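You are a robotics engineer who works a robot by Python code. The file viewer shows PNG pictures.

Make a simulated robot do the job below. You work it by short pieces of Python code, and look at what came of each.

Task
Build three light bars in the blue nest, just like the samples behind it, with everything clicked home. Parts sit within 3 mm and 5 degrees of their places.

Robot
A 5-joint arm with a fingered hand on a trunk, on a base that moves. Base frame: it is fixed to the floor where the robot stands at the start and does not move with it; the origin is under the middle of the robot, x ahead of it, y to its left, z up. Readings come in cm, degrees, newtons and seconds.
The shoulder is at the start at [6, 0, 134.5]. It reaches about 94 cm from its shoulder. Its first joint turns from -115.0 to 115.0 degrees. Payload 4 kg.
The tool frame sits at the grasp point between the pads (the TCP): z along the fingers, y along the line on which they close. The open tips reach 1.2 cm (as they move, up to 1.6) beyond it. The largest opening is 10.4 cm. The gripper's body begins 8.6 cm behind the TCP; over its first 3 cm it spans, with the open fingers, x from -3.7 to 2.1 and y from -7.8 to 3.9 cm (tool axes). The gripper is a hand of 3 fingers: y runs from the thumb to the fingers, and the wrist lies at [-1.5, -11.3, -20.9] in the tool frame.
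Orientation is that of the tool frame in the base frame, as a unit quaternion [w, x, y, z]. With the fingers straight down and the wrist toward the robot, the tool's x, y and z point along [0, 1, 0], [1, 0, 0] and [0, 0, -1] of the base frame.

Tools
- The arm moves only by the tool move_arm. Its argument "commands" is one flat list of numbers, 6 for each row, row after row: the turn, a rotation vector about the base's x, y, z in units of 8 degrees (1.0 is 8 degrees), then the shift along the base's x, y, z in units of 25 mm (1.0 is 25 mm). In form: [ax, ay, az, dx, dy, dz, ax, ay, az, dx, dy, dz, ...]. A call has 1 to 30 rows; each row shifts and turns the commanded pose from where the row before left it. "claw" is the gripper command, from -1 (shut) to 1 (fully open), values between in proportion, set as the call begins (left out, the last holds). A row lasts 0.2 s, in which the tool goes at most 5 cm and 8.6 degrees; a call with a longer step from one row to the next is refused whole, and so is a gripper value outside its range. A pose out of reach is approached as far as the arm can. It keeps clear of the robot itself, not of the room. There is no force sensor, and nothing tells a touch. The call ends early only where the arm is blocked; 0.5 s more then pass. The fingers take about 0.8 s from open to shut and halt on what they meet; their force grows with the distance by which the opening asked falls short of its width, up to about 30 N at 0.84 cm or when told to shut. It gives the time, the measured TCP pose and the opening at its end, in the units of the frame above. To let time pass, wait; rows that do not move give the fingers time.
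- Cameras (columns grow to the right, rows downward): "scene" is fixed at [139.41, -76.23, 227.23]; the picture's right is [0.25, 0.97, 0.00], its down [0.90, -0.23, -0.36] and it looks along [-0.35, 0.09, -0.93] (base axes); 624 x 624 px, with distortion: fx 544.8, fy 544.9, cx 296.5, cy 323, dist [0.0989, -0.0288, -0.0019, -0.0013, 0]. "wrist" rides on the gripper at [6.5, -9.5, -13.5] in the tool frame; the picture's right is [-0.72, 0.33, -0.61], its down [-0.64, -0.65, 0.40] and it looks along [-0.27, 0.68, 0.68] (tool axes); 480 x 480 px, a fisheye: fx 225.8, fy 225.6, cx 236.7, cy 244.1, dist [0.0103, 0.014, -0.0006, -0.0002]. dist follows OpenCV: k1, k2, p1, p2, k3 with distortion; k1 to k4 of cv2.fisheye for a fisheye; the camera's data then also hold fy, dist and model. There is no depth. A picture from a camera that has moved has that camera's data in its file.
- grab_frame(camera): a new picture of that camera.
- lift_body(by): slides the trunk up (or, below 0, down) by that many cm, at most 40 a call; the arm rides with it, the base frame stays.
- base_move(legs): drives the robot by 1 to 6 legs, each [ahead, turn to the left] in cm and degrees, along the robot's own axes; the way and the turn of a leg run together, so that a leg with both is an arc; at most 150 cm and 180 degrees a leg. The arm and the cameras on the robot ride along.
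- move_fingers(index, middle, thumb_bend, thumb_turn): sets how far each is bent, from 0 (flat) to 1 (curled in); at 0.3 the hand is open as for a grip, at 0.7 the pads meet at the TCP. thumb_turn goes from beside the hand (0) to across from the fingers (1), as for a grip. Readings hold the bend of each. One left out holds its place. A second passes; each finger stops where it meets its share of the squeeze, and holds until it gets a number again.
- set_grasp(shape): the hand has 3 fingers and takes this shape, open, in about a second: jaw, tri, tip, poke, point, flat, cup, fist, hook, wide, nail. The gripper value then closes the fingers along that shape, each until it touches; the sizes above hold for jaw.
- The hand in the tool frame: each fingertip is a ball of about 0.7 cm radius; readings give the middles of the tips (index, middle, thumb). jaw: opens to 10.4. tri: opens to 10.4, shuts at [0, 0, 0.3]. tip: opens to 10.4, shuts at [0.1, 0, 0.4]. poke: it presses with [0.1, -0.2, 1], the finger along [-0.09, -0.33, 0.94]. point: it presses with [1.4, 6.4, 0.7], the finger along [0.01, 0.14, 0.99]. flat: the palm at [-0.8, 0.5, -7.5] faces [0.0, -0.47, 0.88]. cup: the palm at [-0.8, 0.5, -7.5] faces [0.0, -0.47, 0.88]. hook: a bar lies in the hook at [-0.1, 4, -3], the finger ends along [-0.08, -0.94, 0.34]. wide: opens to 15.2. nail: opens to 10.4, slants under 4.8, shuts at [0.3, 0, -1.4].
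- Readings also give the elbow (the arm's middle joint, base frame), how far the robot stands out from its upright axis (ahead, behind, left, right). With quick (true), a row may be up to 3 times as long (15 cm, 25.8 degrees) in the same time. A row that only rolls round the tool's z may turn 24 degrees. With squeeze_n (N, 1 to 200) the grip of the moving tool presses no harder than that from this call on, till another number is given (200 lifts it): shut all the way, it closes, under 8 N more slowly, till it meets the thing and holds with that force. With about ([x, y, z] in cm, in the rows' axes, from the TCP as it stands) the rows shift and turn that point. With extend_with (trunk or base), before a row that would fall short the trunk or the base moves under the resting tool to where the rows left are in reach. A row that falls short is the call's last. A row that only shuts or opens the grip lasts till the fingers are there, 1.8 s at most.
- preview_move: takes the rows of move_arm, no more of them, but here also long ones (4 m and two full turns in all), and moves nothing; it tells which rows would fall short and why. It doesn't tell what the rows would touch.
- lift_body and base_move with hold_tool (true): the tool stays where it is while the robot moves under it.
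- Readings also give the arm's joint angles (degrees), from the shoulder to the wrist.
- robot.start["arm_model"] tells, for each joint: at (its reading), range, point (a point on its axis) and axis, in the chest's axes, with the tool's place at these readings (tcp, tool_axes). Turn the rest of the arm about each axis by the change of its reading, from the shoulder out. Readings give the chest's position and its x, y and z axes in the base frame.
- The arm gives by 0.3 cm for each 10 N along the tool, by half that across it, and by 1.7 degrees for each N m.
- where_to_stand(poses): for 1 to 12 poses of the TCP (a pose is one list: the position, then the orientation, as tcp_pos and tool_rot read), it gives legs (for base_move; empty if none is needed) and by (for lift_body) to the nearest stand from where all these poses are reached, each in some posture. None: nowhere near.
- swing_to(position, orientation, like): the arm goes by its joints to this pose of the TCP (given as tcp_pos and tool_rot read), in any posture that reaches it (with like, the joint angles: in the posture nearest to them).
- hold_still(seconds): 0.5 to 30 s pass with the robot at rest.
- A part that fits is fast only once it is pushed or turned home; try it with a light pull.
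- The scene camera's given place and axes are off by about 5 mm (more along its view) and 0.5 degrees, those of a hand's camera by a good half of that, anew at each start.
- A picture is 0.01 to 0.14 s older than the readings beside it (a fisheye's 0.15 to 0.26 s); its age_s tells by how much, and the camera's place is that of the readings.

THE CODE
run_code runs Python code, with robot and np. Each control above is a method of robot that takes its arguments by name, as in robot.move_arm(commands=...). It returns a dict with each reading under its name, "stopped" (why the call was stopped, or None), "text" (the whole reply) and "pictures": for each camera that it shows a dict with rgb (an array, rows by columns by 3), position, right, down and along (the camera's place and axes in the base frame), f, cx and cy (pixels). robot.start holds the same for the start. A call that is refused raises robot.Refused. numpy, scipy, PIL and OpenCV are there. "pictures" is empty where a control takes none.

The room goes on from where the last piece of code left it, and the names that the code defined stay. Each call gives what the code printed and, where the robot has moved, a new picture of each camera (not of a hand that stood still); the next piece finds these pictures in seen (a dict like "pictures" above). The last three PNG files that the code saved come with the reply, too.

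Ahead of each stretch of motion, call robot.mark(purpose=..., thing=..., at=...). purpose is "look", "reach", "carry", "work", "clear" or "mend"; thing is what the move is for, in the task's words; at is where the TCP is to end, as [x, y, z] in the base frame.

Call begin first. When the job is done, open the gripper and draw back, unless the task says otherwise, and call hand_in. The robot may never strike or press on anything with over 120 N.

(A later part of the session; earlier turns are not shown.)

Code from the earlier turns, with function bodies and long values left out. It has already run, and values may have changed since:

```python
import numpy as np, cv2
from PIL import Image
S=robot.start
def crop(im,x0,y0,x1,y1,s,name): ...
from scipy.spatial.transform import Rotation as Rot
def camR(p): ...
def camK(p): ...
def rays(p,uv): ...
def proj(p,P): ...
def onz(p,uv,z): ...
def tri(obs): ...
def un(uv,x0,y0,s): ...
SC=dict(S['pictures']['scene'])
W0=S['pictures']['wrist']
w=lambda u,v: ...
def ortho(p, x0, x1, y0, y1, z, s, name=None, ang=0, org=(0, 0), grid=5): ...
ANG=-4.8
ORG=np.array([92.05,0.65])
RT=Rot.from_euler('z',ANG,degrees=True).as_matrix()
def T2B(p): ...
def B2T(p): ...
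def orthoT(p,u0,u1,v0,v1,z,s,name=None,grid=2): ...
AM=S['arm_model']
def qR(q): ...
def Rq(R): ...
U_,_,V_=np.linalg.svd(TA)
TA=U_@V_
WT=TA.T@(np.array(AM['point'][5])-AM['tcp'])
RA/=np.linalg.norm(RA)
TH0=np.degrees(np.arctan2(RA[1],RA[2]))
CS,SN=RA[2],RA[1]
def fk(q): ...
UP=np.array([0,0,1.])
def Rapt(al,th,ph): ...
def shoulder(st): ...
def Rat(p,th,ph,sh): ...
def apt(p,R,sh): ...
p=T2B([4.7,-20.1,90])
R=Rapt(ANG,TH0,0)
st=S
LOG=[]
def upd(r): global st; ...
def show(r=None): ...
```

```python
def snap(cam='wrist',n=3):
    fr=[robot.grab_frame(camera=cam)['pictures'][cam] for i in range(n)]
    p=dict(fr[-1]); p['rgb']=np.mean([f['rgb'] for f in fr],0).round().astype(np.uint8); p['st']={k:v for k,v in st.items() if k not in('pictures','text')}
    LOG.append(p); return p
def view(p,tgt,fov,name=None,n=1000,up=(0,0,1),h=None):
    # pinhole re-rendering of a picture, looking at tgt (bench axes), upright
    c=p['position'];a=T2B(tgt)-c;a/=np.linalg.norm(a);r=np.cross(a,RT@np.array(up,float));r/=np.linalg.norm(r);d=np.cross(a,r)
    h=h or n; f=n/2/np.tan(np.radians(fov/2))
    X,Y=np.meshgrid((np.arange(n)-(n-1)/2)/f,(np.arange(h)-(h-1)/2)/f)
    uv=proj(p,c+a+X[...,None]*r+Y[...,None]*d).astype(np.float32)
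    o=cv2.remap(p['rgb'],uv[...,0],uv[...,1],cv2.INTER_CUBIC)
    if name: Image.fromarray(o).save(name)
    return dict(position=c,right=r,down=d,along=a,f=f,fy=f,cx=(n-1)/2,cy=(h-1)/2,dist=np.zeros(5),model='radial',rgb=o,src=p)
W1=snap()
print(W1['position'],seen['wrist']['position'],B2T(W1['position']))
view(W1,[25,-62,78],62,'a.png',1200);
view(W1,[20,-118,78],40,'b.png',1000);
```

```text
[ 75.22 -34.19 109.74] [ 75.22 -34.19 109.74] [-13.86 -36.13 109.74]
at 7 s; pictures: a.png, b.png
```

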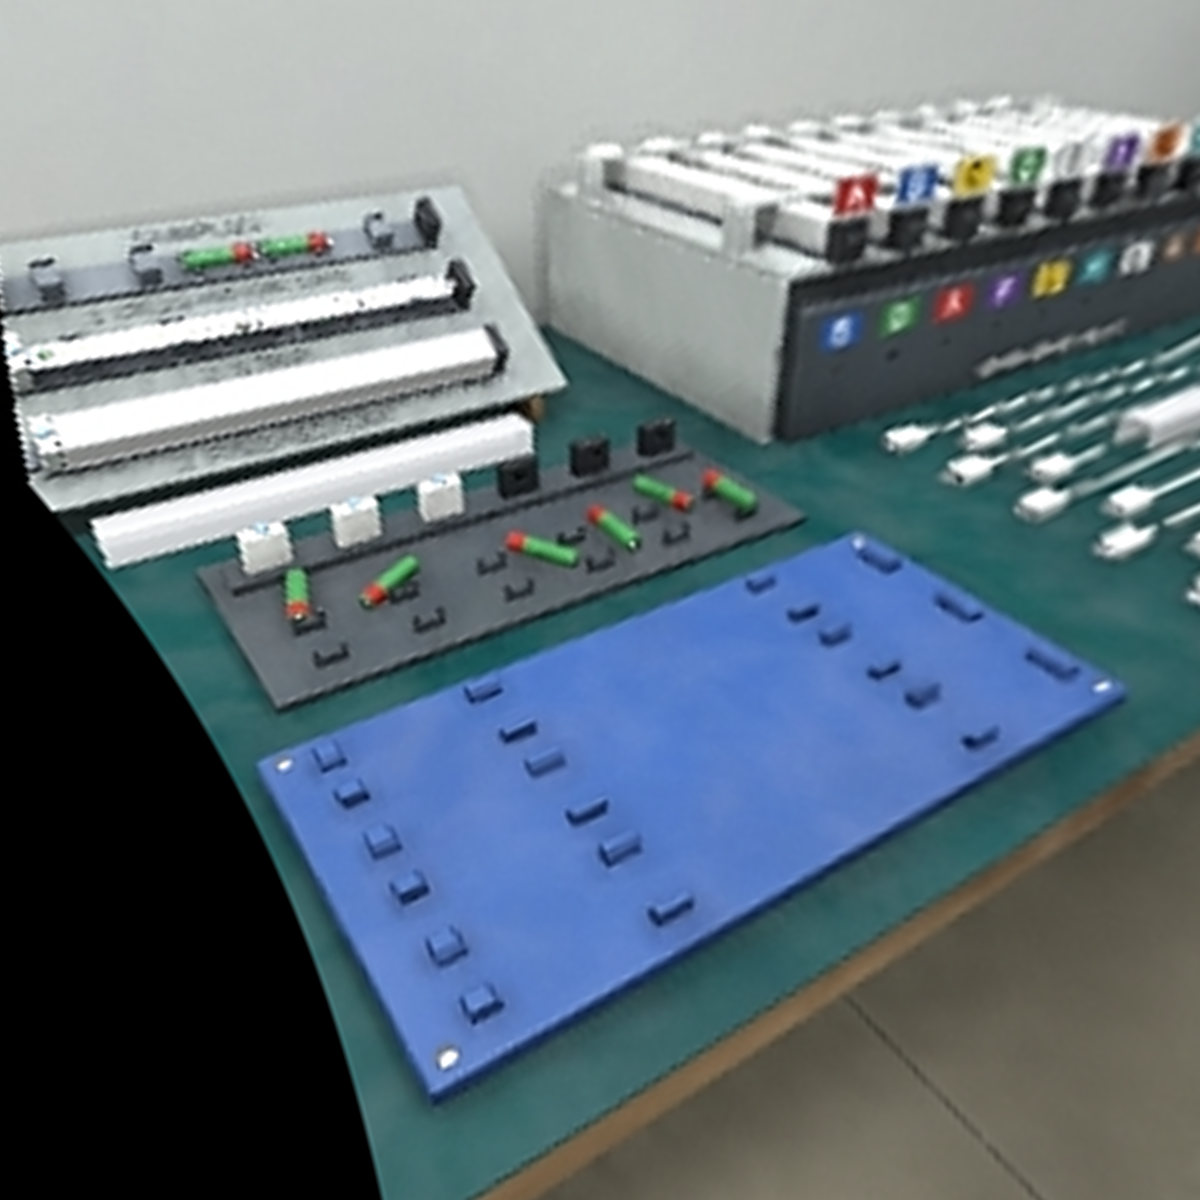

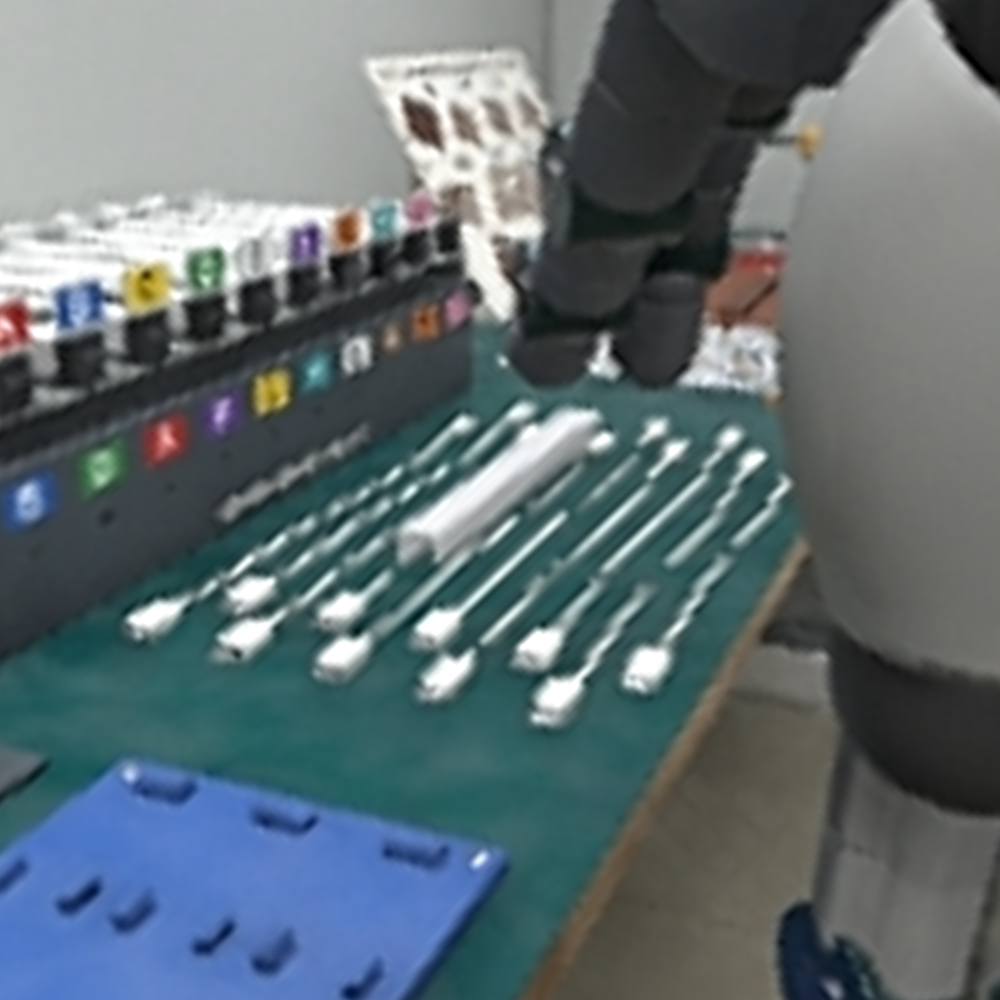

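```python
def cur():
    p=np.array(st['tcp_pos']);R=qR(st['tool_rot']);return p,R
def curw():
    p,R=cur();a=apt(p,R,shoulder(st));return np.r_[B2T(p),a[1],a[2]]
def smooth(W,rad):
    W=[np.array(w,float) for w in W];out=[W[0]]
    for i in range(1,len(W)-1):
        a,b,c=W[i-1],W[i],W[i+1]
        la=max(np.linalg.norm((b-a)[:3]),1e-6);lc=max(np.linalg.norm((c-b)[:3]),1e-6)
        A=b+(a-b)*min(rad/la,0.5);C=b+(c-b)*min(rad/lc,0.5)
        out+=list(np.linspace(out[-1],A,25)[1:])
        out+=[(1-t)**2*A+2*t*(1-t)*b+t*t*C for t in np.linspace(0,1,20)[1:]]
    out+=list(np.linspace(out[-1],W[-1],25)[1:])
    return np.array(out)
def plan(W,step=4.0,ang=7.0,rad=4,start=None,ease=True):
    p0,R0=start or cur();sh=shoulder(st);a=apt(p0,R0,sh)
    D=smooth([np.r_[B2T(p0),a[1],a[2]]]+list(W),rad)
    Ps=T2B(D[:,:3]);Rs=[Rat(p,d[3],d[4],sh)[0] for p,d in zip(Ps,D)]
    ds=[max(np.linalg.norm(Ps[i+1]-Ps[i])/step,np.degrees(Rot.from_matrix(Rs[i+1]@Rs[i].T).magnitude())/ang)+1e-9 for i in range(len(D)-1)]
    s=np.r_[0,np.cumsum(ds)];L=s[-1]
    n=max(1,int(np.ceil(L+(1.0 if ease and L>1 else 0))));wv=np.ones(n)
    if ease and n>=3: wv[0]=wv[-1]=0.5
    ss=np.cumsum(wv)/wv.sum()*L
    rows=[];pp,RR=p0,R0
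    for x in ss:
        d=np.array([np.interp(x,s,D[:,k]) for k in range(5)]);p=T2B(d[:3]);R=Rat(p,d[3],d[4],sh)[0]
        rows.append(np.r_[np.degrees(Rot.from_matrix(R@RR.T).as_rotvec())/8,(p-pp)/2.5]);pp,RR=p,R
    return np.array(rows),(pp,RR)
def claw(g): return float(np.clip(g/5.2-1,-1,1))
CMD=None
def go(*W,gap=None,step=4.0,ang=7.0,rad=4,start=None,tail=0,quiet=False,**kw):
    global CMD
    rows,end=plan(W,step,ang,rad,start)
    if tail: rows=np.r_[rows,np.zeros((tail,6))]
    if gap is not None: kw['claw']=claw(gap)
    for i in range(0,len(rows),30):
        upd(robot.move_arm(commands=[float(x) for x in rows[i:i+30].ravel()],**kw))
        if st['stopped']: break
    CMD=end;p,R=cur()
    if not quiet:
        show();print('  rows',len(rows),'err',(p-end[0])@RT,'rot',np.degrees(Rot.from_matrix(R@end[1].T).as_rotvec())@RT)
    return st
def mark(purpose,thing,pT): robot.mark(purpose=purpose,thing=thing,at=[float(x) for x in T2B(np.array(pT,float)[:3])])
rows,end=plan([[4.7,-20.1,104,TH0,0]])
print(len(rows),robot.preview_move(commands=[float(x) for x in rows.ravel()])['text'])
go([4.7,-20.1,104,TH0,0],gap=4.0)
W2=snap()
upd(robot.lift_body(by=-16));show();print(st['text'])
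W3=snap()
```

```text
10 would fall short: row 1, 2, 3, 4, 5, 6, 7, 8, 9, 10 (row 1: joint 3 at its end (1 is at the shoulder); short by 0.9 cm and 1.0 degrees; another posture of the arm reaches the last pose; with extend_with the robot looks for a place from which the rows are in reach)
fingertips at the last pose, as now bent (base frame): [[101.0, -19.6, 103.7], [100.9, -21.3, 103.6], [89.3, -19.2, 103.8]]
t 7.7 tcpT [ -9.58 -50.88 102.21] al,th,ph,off [-51.16  64.93  -2.56  -0.23] gap 7.01 shT [-35.29 -21.44 134.45] head -89.1 q [-37.7, 58.4, 0.0, 146.7, 0.0, -90.0, 2.5]
  rows 10 err [-14.28 -30.78  -1.79] rot [-10.81 -26.9  -51.64]
t 10.6 tcpT [ -9.65 -50.88  86.27] al,th,ph,off [-51.32  64.93  -2.49  -0.08] gap 4.03 shT [-35.31 -21.41 118.48] head -89.1 q [-37.7, 58.2, 0.0, 146.8, 0.0, -89.8, 2.5]
clock: 10.6
tcp_pos: [78.18, -49.24, 86.27]
tool_rot: [0.226, 0.932, 0.269, 0.086]
finger_gap: 4.03
shape: jaw
bend: [0.55, 0.54, 0.54, 1.0]
fingertips: [[0.64, 2.69, 0.41], [-1.13, 2.67, 0.37], [-0.05, -2.8, 0.29]]
joint angles: [-37.7, 58.2, 0.0, 146.8, 0.0, -89.8, 2.5]
elbow: [71.94, -43.19, 133.09]
trunk travel left (down, up): [-69.8, 29.2]
robot x, y, heading: [55.36, -11.71, -93.9]
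stands out: [40.6, 28.6, 32.6, 32.6]
chest position: [55.5, -11.75, 118.47]
chest axes: [[-0.0676, -0.9977, 0.0], [0.9977, -0.0676, -0.0001], [0.0001, -0.0001, 1.0]]
at 11 s; pictures: scene, wrist
```

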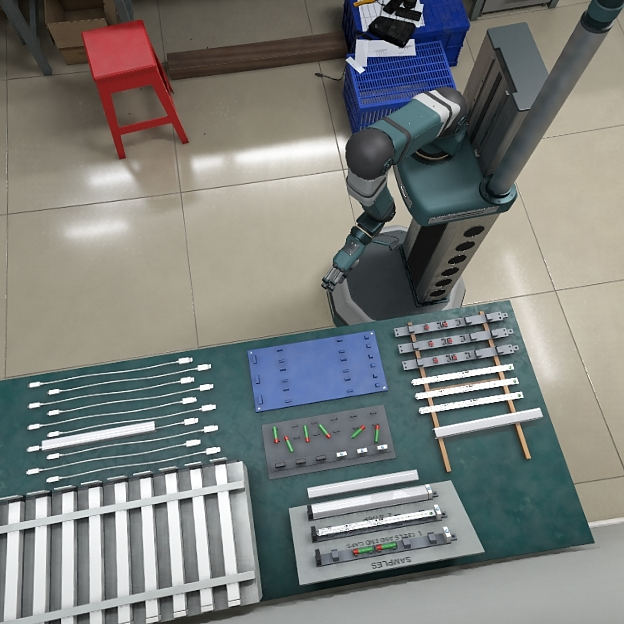

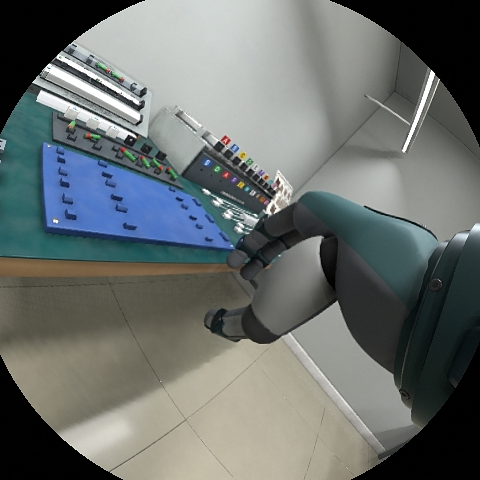

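```python
L1=np.linalg.norm(np.array(AM['point'][3])-AM['point'][1]);L2=np.linalg.norm(np.array(AM['point'][5])-AM['point'][3])
def _ang(v): return np.degrees(np.arctan2(np.hypot(v[0],v[1]),v[2]))
A1=_ang(np.array(AM['point'][3])-AM['point'][1]);_v=np.array(AM['point'][5])-AM['point'][3];A2=360-_ang(_v);A3=_ang(np.array(AM['axis'][6]))
def ik(p,R,sh,head):
    al,th,ph,off=apt(p,R,sh);w=p+R@WT-sh;rr=np.hypot(w[0],w[1]);d=np.hypot(rr,w[2])
    if d>L1+L2: return None
    g=np.degrees(np.arctan2(rr,w[2]));a1=g-np.degrees(np.arccos((L1**2+d*d-L2**2)/(2*L1*d)));a2=g+np.degrees(np.arccos((L2**2+d*d-L1**2)/(2*L2*d)))
    q1=-((al-head+180)%360-180)
    return np.array([q1,a1-A1+AM['at'][1],(a2-a1)-(A2-A1)+AM['at'][3],(180-th-a2)-(A3-A2)+AM['at'][5],-ph])
print(ik(*cur(),shoulder(st),st['robot x, y, heading'][2]))
QL=np.array([[-112,112],[-18,155],[15,147],[-115,115],[-172,172]])
def check(rows,start=None):
    p,R=start or cur();sh=shoulder(st);hd=st['robot x, y, heading'][2];Q=[]
    for r in rows:
        p=p+r[3:]*2.5;R=Rot.from_rotvec(np.radians(r[:3]*8)).as_matrix()@R;q=ik(p,R,sh,hd)
        if q is None: raise RuntimeError('out of reach at %s'%B2T(p))
        if (q<QL[:,0]).any() or (q>QL[:,1]).any(): raise RuntimeError('joint limit %s at %s'%(q,B2T(p)))
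        Q.append(q)
    return np.array(Q)
def go(*W,gap=None,step=4.0,ang=7.0,rad=4,start=None,tail=0,quiet=False,**kw):
    global CMD
    rows,end=plan(W,step,ang,rad,start);check(rows,start)
    pv=robot.preview_move(commands=[float(x) for x in rows[:30].ravel()])['text']
    if 'would fall short' in pv: raise RuntimeError(pv)
    if tail: rows=np.r_[rows,np.zeros((tail,6))]
    if gap is not None: kw['claw']=claw(gap)
    for i in range(0,len(rows),30):
        upd(robot.move_arm(commands=[float(x) for x in rows[i:i+30].ravel()],**kw))
        if st['stopped']: break
    CMD=end;p,R=cur()
    if not quiet:
        show();print('  rows',len(rows),'err',(p-end[0])@RT,'rot',np.degrees(Rot.from_matrix(R@end[1].T).as_rotvec())@RT)
    return st
Wp=[[3,-44,88,52,0],[4.7,-20.1,88,TH0,0]]
rows,end=plan(Wp,rad=15);print(check(rows));print(robot.preview_move(commands=[float(x) for x in rows.ravel()])['text'])
```

```text
[-37.78  58.43 146.73 -90.08   2.49]
[[-40.37  56.07 146.64 -85.99   2.17]
 [-45.49  51.46 145.76 -77.21   1.54]
 [-50.42  47.39 144.17 -68.22   0.93]
 [-55.44  44.25 143.21 -60.82   0.48]
 [-60.45  41.88 142.99 -55.19   0.2 ]
 [-65.44  40.04 143.17 -50.78   0.05]
 [-70.46  38.57 143.49 -47.16   0.  ]
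 [-75.59  37.35 143.6  -43.73  -0.  ]
 [-80.86  36.3  143.1  -39.86  -0.  ]
 [-86.18  35.48 141.92 -35.56  -0.  ]
 [-88.83  35.18 141.08 -33.25  -0.  ]]
would fall short: row 5, 6, 7, 8, 9, 10, 11 (row 5: the arm would meet the robot's body; short by 2.9 cm and 5.0 degrees; another posture of the arm reaches the last pose; with extend_with the robot looks for a place from which the rows are in reach)
fingertips at the last pose, as now bent (base frame): [[97.8, -19.4, 87.5], [97.6, -21.1, 87.5], [92.3, -19.5, 87.7]]
at 11 s; pictures: scene, wrist
```

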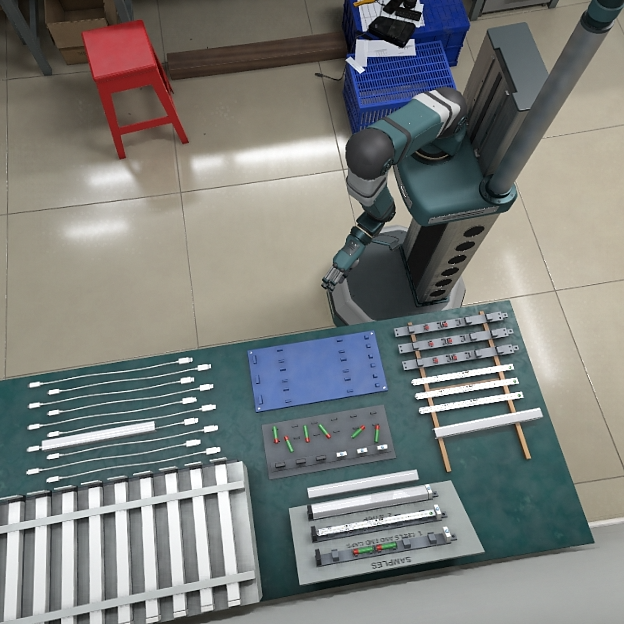

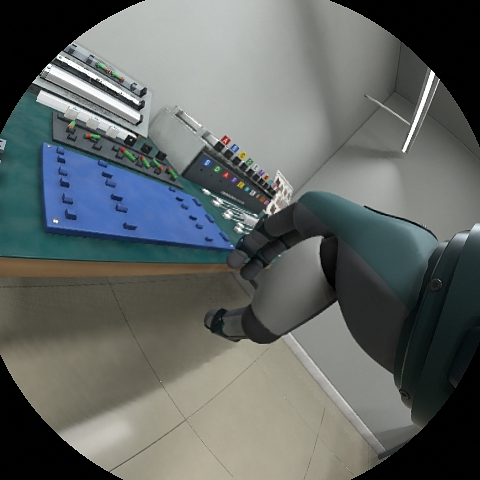

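```python
def prev(W,**k):
    rows,end=plan(W,step=14,ang=20,rad=0.01,ease=False)
    t=robot.preview_move(commands=[float(x) for x in rows[:30].ravel()])['text'].split('\n')[0]
    return len(rows),t[:170]
shT=B2T(shoulder(st));hd=st['robot x, y, heading'][2]-ANG
def pol(q,r,z,th=TH0,ph=0):
    a=np.radians(hd+q);return [shT[0]+r*np.cos(a)-1.5*np.sin(a),shT[1]+r*np.sin(a)+1.5*np.cos(a),z,th,ph]
for q in [90,105,60]:
  for r,z in [(40,88),(40,79.5),(43,88),(46,88),(49,88),(52,88),(43,79.5),(46,79.5)]:
    print(q,r,z,prev([pol(38,62,86)]+[pol(x,62,86) for x in np.linspace(38,q,5)[1:]]+[pol(q,r,z)]))
```

```text
90 40 88 (8, 'every row is in reach')
90 40 79.5 (8, 'every row is in reach')
90 43 88 (8, 'every row is in reach')
90 46 88 (7, 'every row is in reach')
90 49 88 (7, 'every row is in reach')
90 52 88 (7, 'every row is in reach')
90 43 79.5 (8, 'every row is in reach')
90 46 79.5 (7, 'every row is in reach')
105 40 88 (9, "would fall short: row 9 (row 9: the arm would meet the robot's body; short by 13.1 cm and 0.0 degrees; the last pose is in reach with the trunk moved by 5.0 cm; with exte")
105 40 79.5 (9, 'every row is in reach')
105 43 88 (9, "would fall short: row 9 (row 9: the arm would meet the robot's body; short by 10.7 cm and 0.0 degrees; the last pose is in reach with the trunk moved by 5.0 cm; with exte")
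105 46 88 (8, "would fall short: row 8 (row 8: the arm would meet the robot's body; short by 7.9 cm and 0.0 degrees; the last pose is in reach with the trunk moved by 5.0 cm; with exten")
105 49 88 (8, "would fall short: row 8 (row 8: the arm would meet the robot's body; short by 4.8 cm and 0.0 degrees; the last pose is in reach with the trunk moved by 5.0 cm; with exten")
105 52 88 (8, "would fall short: row 8 (row 8: the arm would meet the robot's body; short by 1.9 cm and 1.0 degrees; the last pose is in reach with the trunk moved by 5.0 cm; with exten")
105 43 79.5 (9, 'every row is in reach')
105 46 79.5 (9, 'every row is in reach')
60 40 88 (5, 'every row is in reach')
60 40 79.5 (5, 'every row is in reach')
60 43 88 (5, 'every row is in reach')
60 46 88 (5, 'every row is in reach')
60 49 88 (5, 'every row is in reach')
60 52 88 (5, 'every row is in reach')
60 43 79.5 (5, 'every row is in reach')
60 46 79.5 (5, 'every row is in reach')
at 11 s; pictures: scene, wrist
```

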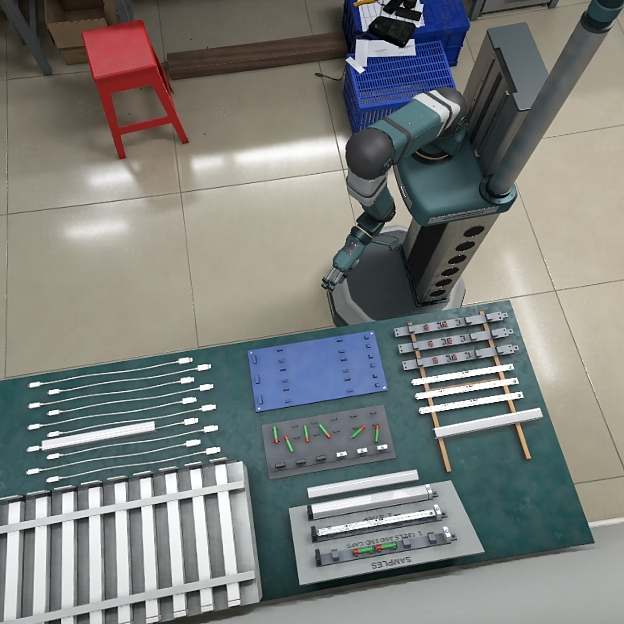

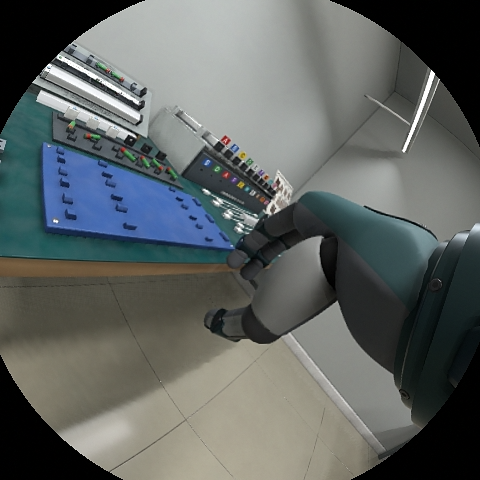

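```python
for via in [[5,-46,87,48,0],[8,-46,87,46,0],[11,-46,87,44,0],[14,-46,87,42,0]]:
    Wp=[via,[4.7,-20.1,86,TH0,0]]
    rows,end=plan(Wp,rad=15);t=robot.preview_move(commands=[float(x) for x in rows.ravel()])['text'];print(via,t[:100])
    if 'fall short' not in t: break
go(*Wp,rad=15)
W4=snap()
view(W4,[12,-20,79],80,'a.png',1200);
```

```text
[5, -46, 87, 48, 0] every row is in reach
fingertips at the last pose, as now bent (base frame): [[97.8, -19.4, 85.5], [
t 13.4 tcpT [  4.71 -19.93  85.83] al,th,ph,off [-0.1  37.08  0.04  0.13] gap 4.03 shT [-35.3  -21.41 118.48] head -89.1 q [-89.0, 39.6, 0.0, 139.6, 0.0, -36.2, 0.0]
  rows 11 err [ 0.01  0.17 -0.17] rot [ 0.08 -0.08  0.29]
at 13 s; pictures: scene, wrist, a.png
```

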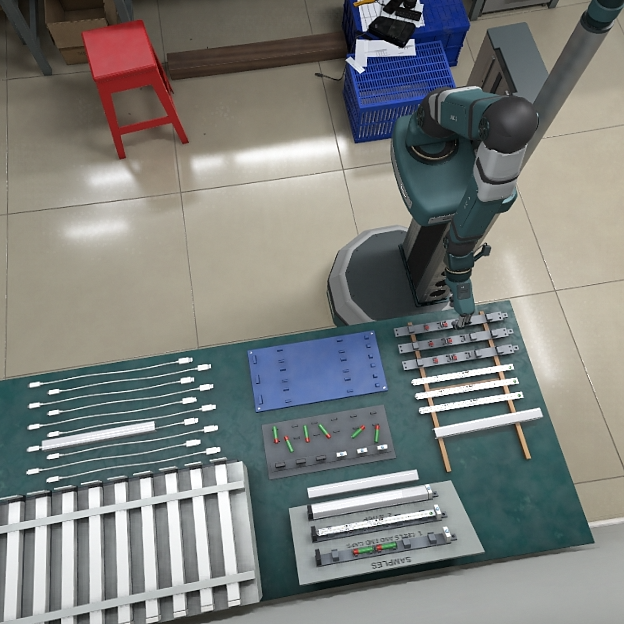

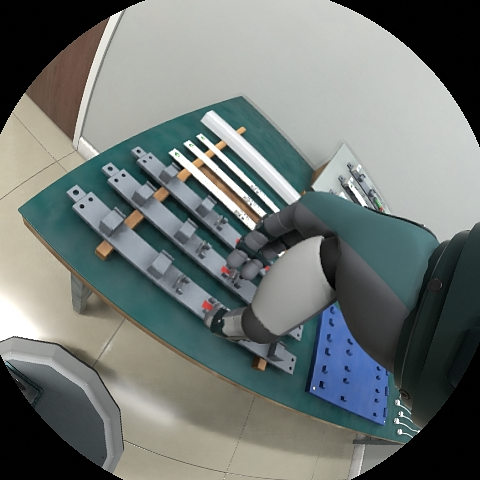

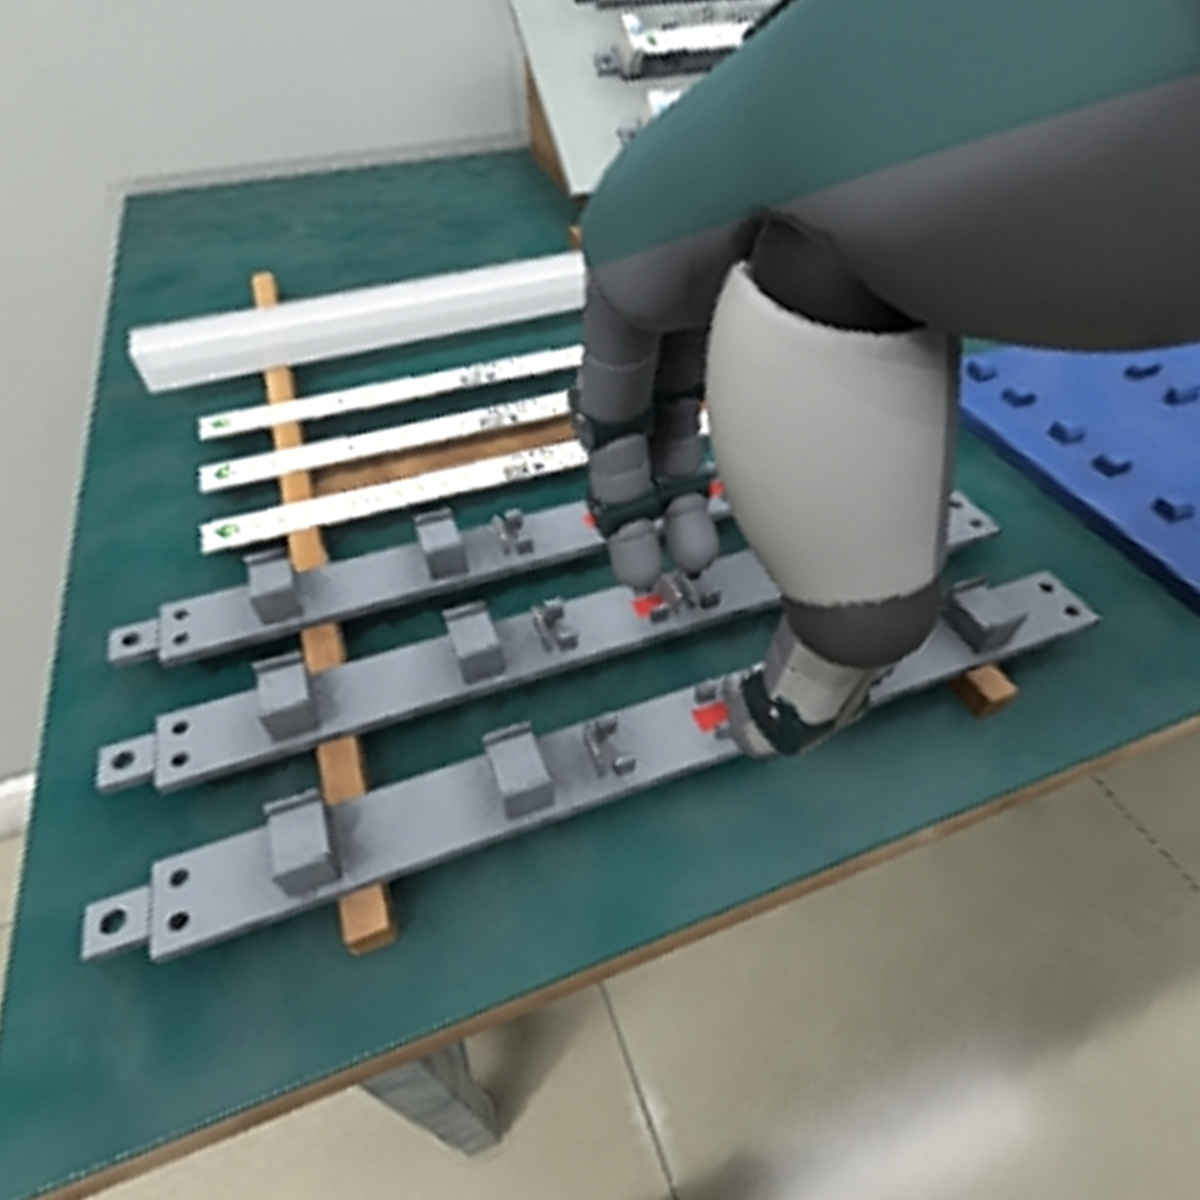

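```python
view(W4,[6,-7,80],36,'a.png',1100);
view(W4,[6,-17,80],36,'b.png',1100);
view(W4,[24,-14,80],45,'c.png',1100);
```

```text
at 13 s; pictures: a.png, b.png, c.png
```

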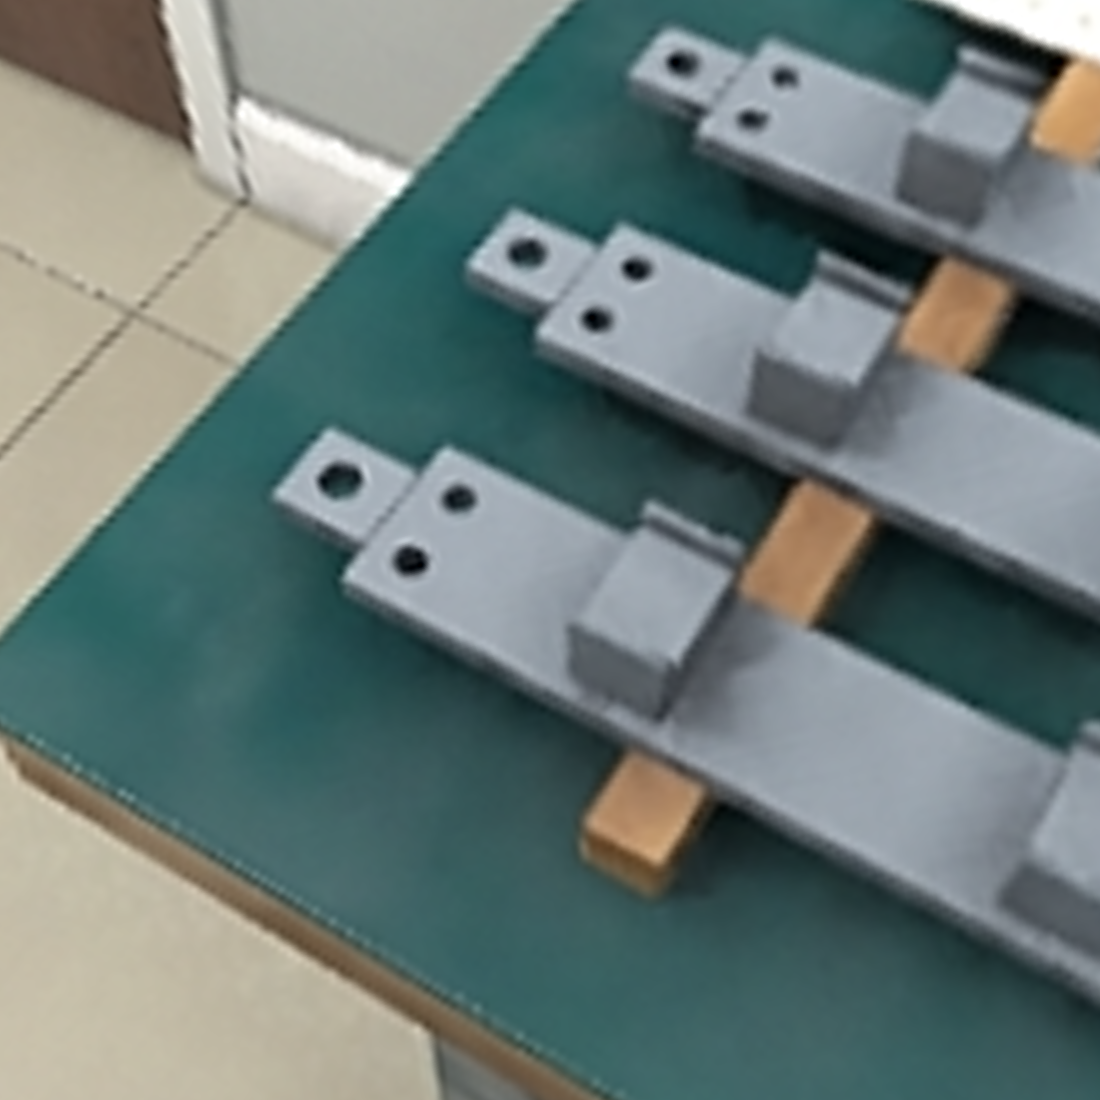

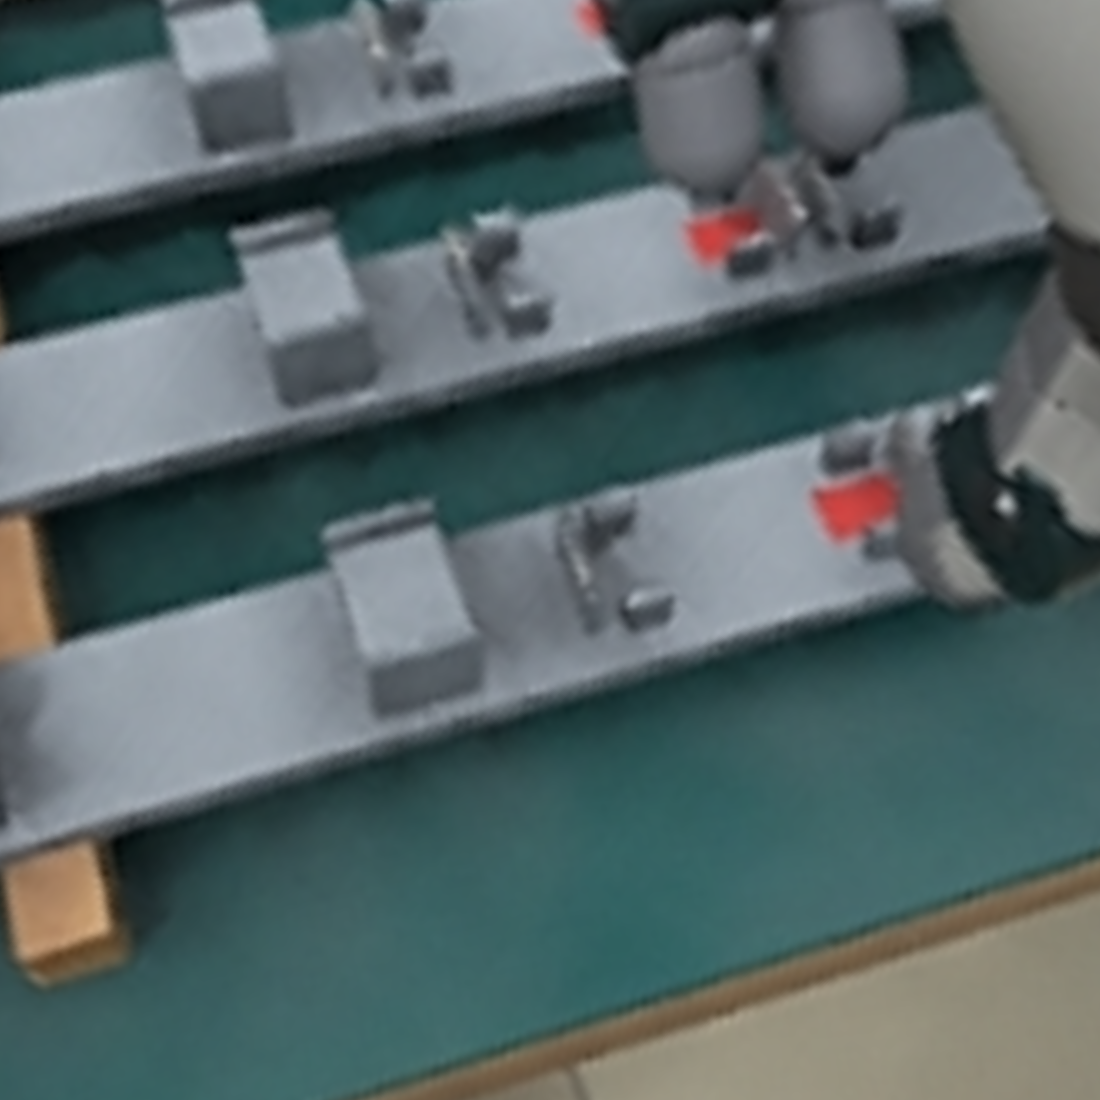

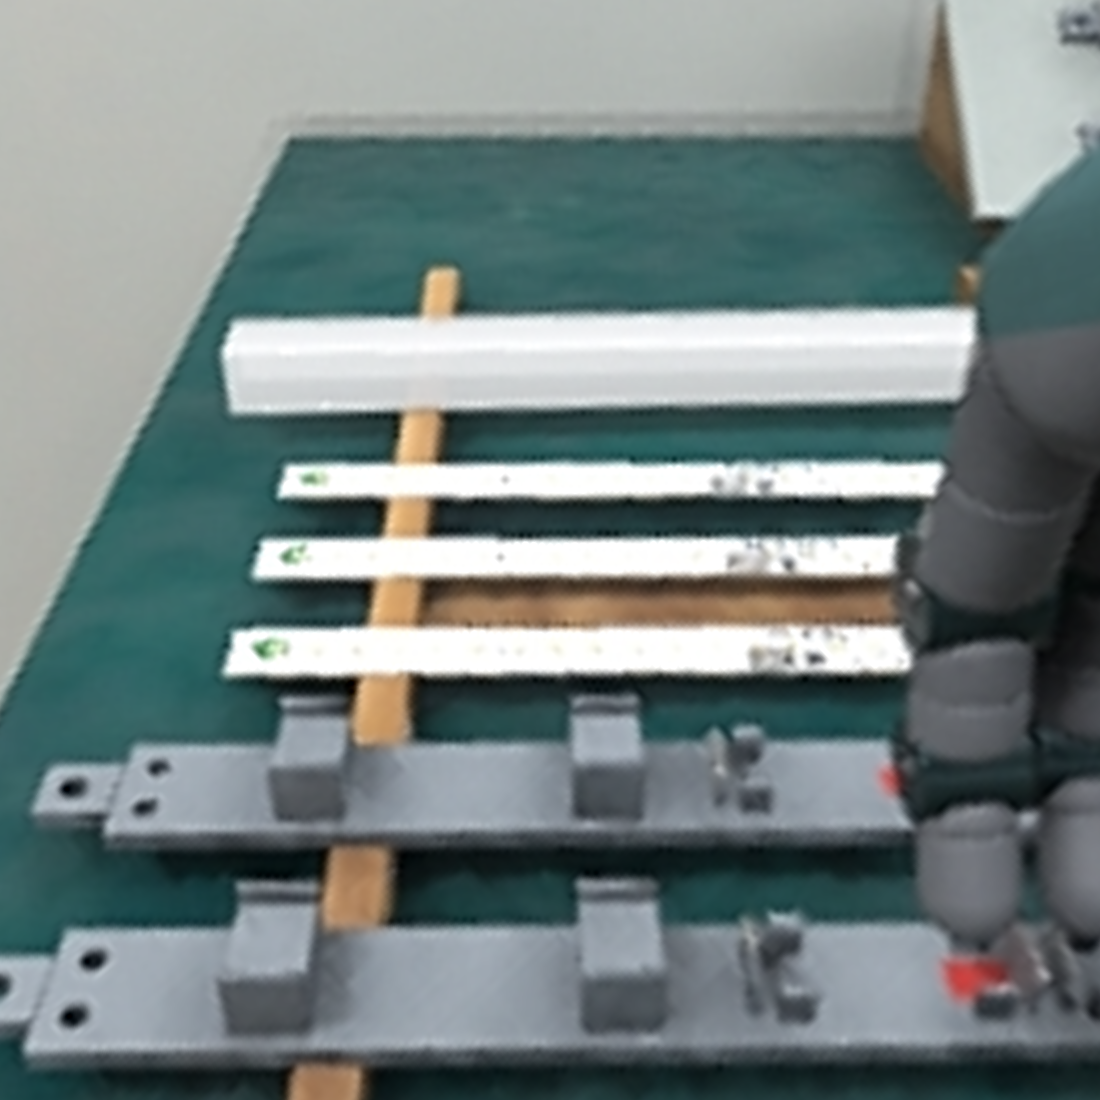

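```python
from scipy import ndimage as ndi
from scipy.optimize import least_squares
def patch(p,PT,half,s):
    g=np.arange(-half,half+1e-6,1/s);V,U=np.meshgrid(g,g)
    P=T2B(np.stack([U+PT[0],V+PT[1],np.full_like(U,PT[2])],-1));uv=proj(p,P).astype(np.float32)
    return cv2.remap(p['rgb'],uv[...,0],uv[...,1],cv2.INTER_CUBIC),g
def blob(p,PT,rad=0.25,sgn=-1,search=0.5,ch=None):
    s=40;o,g=patch(p,PT,search+3*rad+0.2,s)
    a=(o.astype(float).mean(2) if ch is None else o.astype(float)@np.array(ch))*sgn
    d=ndi.gaussian_filter(a,rad*s*0.7)-ndi.gaussian_filter(a,rad*s*1.4)
    V,U=np.meshgrid(g,g);d2=np.where(np.hypot(U,V)<search,d,-1e9);i,j=np.unravel_index(d2.argmax(),d.shape);c=np.array([g[i],g[j]])
    for it in range(4):
        rr=np.hypot(U-c[0],V-c[1]);bg=np.median(a[(rr>rad*1.5)&(rr<rad*2)]);pk=a[rr<rad].max()
        w=np.clip((a-bg)/(pk-bg+1e-9)-0.3,0,0.45)*(rr<rad*1.7)
        if w.sum()<=0: break
        c=np.array([(w*U).sum(),(w*V).sum()])/w.sum()
    Q=np.array([PT[0]+c[0],PT[1]+c[1],PT[2]])
    o=o.copy();cv2.circle(o,(int((c[1]-g[0])*s),int((c[0]-g[0])*s)),2,(255,0,0),-1)
    return proj(p,T2B(Q)),Q,cv2.resize(o,(100,100))
PTS={}
for i,u in enumerate([4.72,9.77,14.83]):
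    PTS['b%dt'%i]=[u,-3.3,79.0];PTS['b%dRn'%i]=[u-0.6,-4.95,79.0];PTS['b%dRf'%i]=[u+0.6,-4.95,79.0];PTS['b%dLn'%i]=[u-0.6,-35.15,79.0];PTS['b%dLf'%i]=[u+0.6,-35.15,79.0]
PTS.update(sRn=[3.7,-42.3,78.4],sRf=[20.0,-42.3,78.4],sLn=[3.75,-77.65,78.4],sLf=[20.1,-77.65,78.4])
orthoT(W4,0,36,-48,0,79.0,28,'a.png');orthoT(W1,0,42,-82,-38,78.4,28,'b.png');
```

```text
at 13 s; pictures: a.png, b.png
```

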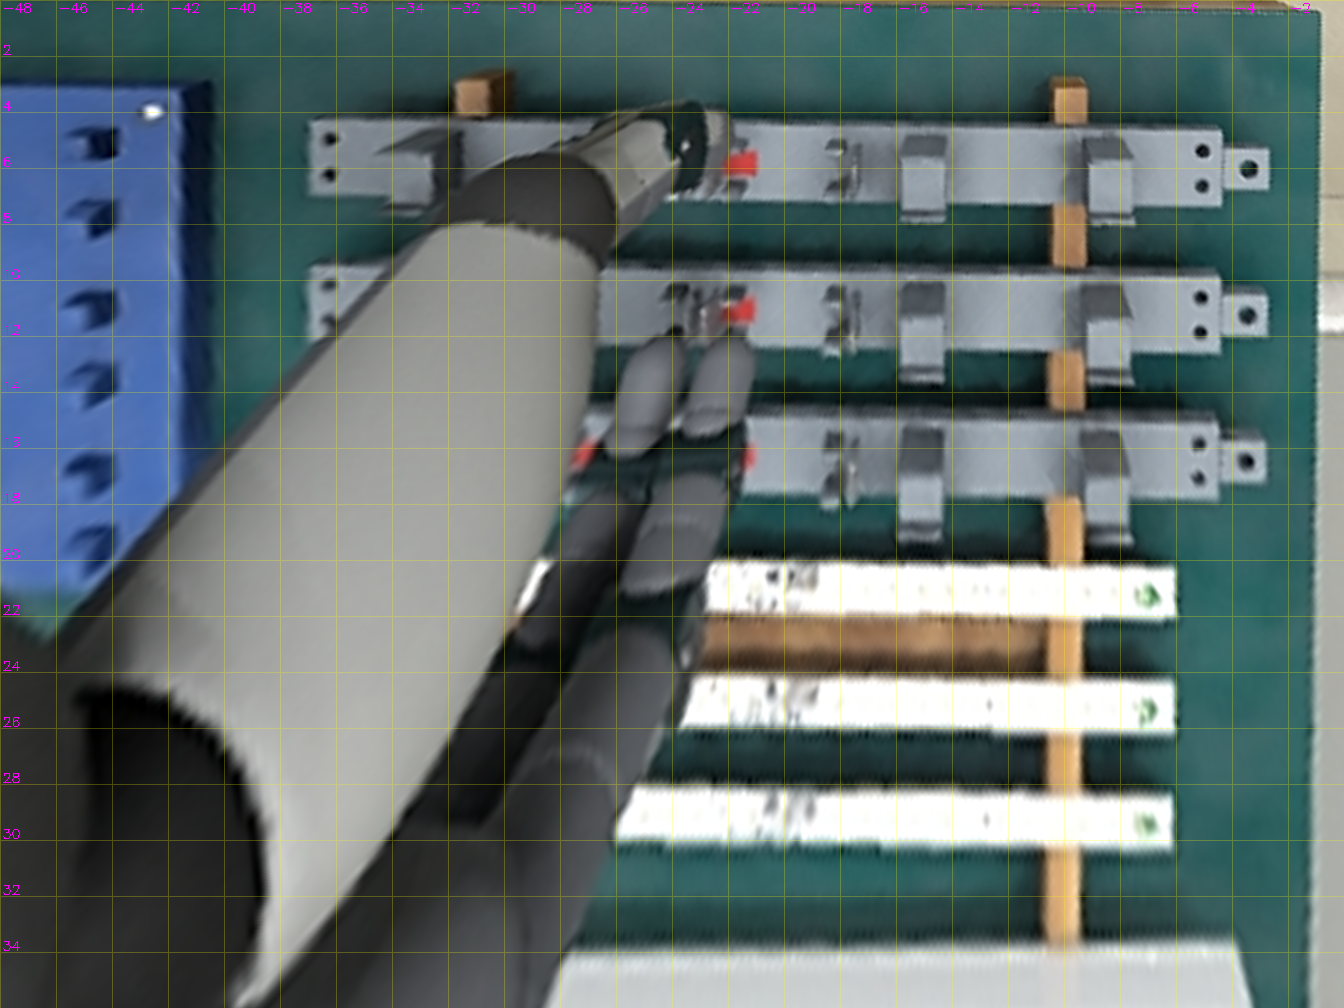

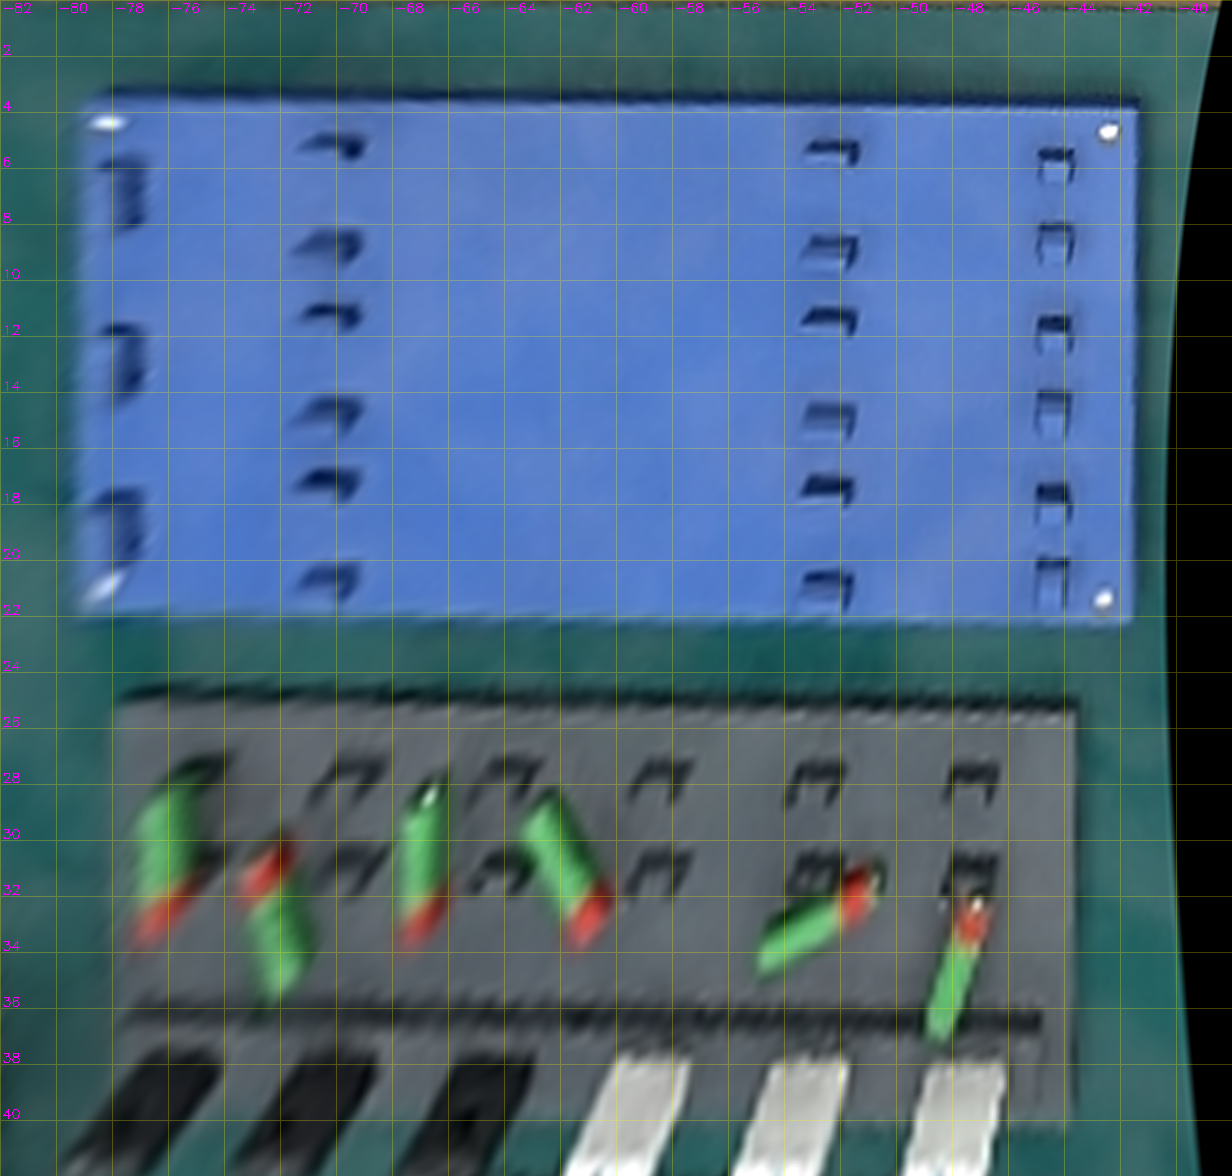

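```python
OBS=[]  # (picture, name, uv, sigma)
SC['id']='SC'
W0=dict(W0);W0['st']={k:v for k,v in S.items() if k not in('pictures','text')}
for n,p in dict(W0=W0,W1=W1,W2=W2,W3=W3,W4=W4).items(): p['id']=n
TH=[]
def addobs(p,name,guess,rad,sgn,sig=0.3,search=0.5,pc=None):
    uv,Q,o=blob(pc or p,guess,rad,sgn,search);OBS[:]=[x for x in OBS if not(x[0] is p and x[1]==name)];OBS.append((p,name,uv,sig));cv2.putText(o,p['id']+name,(1,10),0,0.35,(255,255,0),1);TH.append(o)
def sheet(name='a.png',n=12):
    t=TH+[np.zeros((100,100,3),np.uint8)]*(-len(TH)%n);Image.fromarray(np.vstack([np.hstack(t[i:i+n]) for i in range(0,len(t),n)])).save(name);TH.clear()
for n,P in PTS.items(): addobs(SC,n,P,0.3,1 if n[0]=='s' else -1,0.3,0.35)
for n,uv in dict(b0t=[6.05,-3.45],b0Rn=[5.4,-5.05],b0Rf=[6.65,-5.05],b1t=[11.25,-3.45],b1Rn=[10.6,-5.1],b1Rf=[11.85,-5.1],b2t=[16.5,-3.5],b2Rn=[15.8,-5.15],b2Rf=[17.05,-5.15],b0Ln=[4.95,-36.2],b0Lf=[6.2,-36.2],b1Ln=[10.2,-36.25]).items():
    addobs(W4,n,uv+[79.0],0.32 if n[-1]=='t' else 0.25,-1,0.2,0.3)
addobs(W4,'sRn',[4,-42.6,79.0],0.3,1,0.3)
for n,uv in dict(sRn=[4.7,-42.4],sRf=[21.4,-42.55],sLn=[4.35,-78.1],sLf=[20.9,-78.2]).items():
    addobs(W1,n,uv+[78.4],0.4,1,0.3);addobs(W2,n,uv+[78.4],0.4,1,0.3,0.8)
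sheet()
orthoT(W3,0,42,-82,-30,78.4,20,'b.png');view(W4,[12,-62,78],50,'c.png');
```

```text
at 13 s; pictures: a.png, b.png, c.png
```

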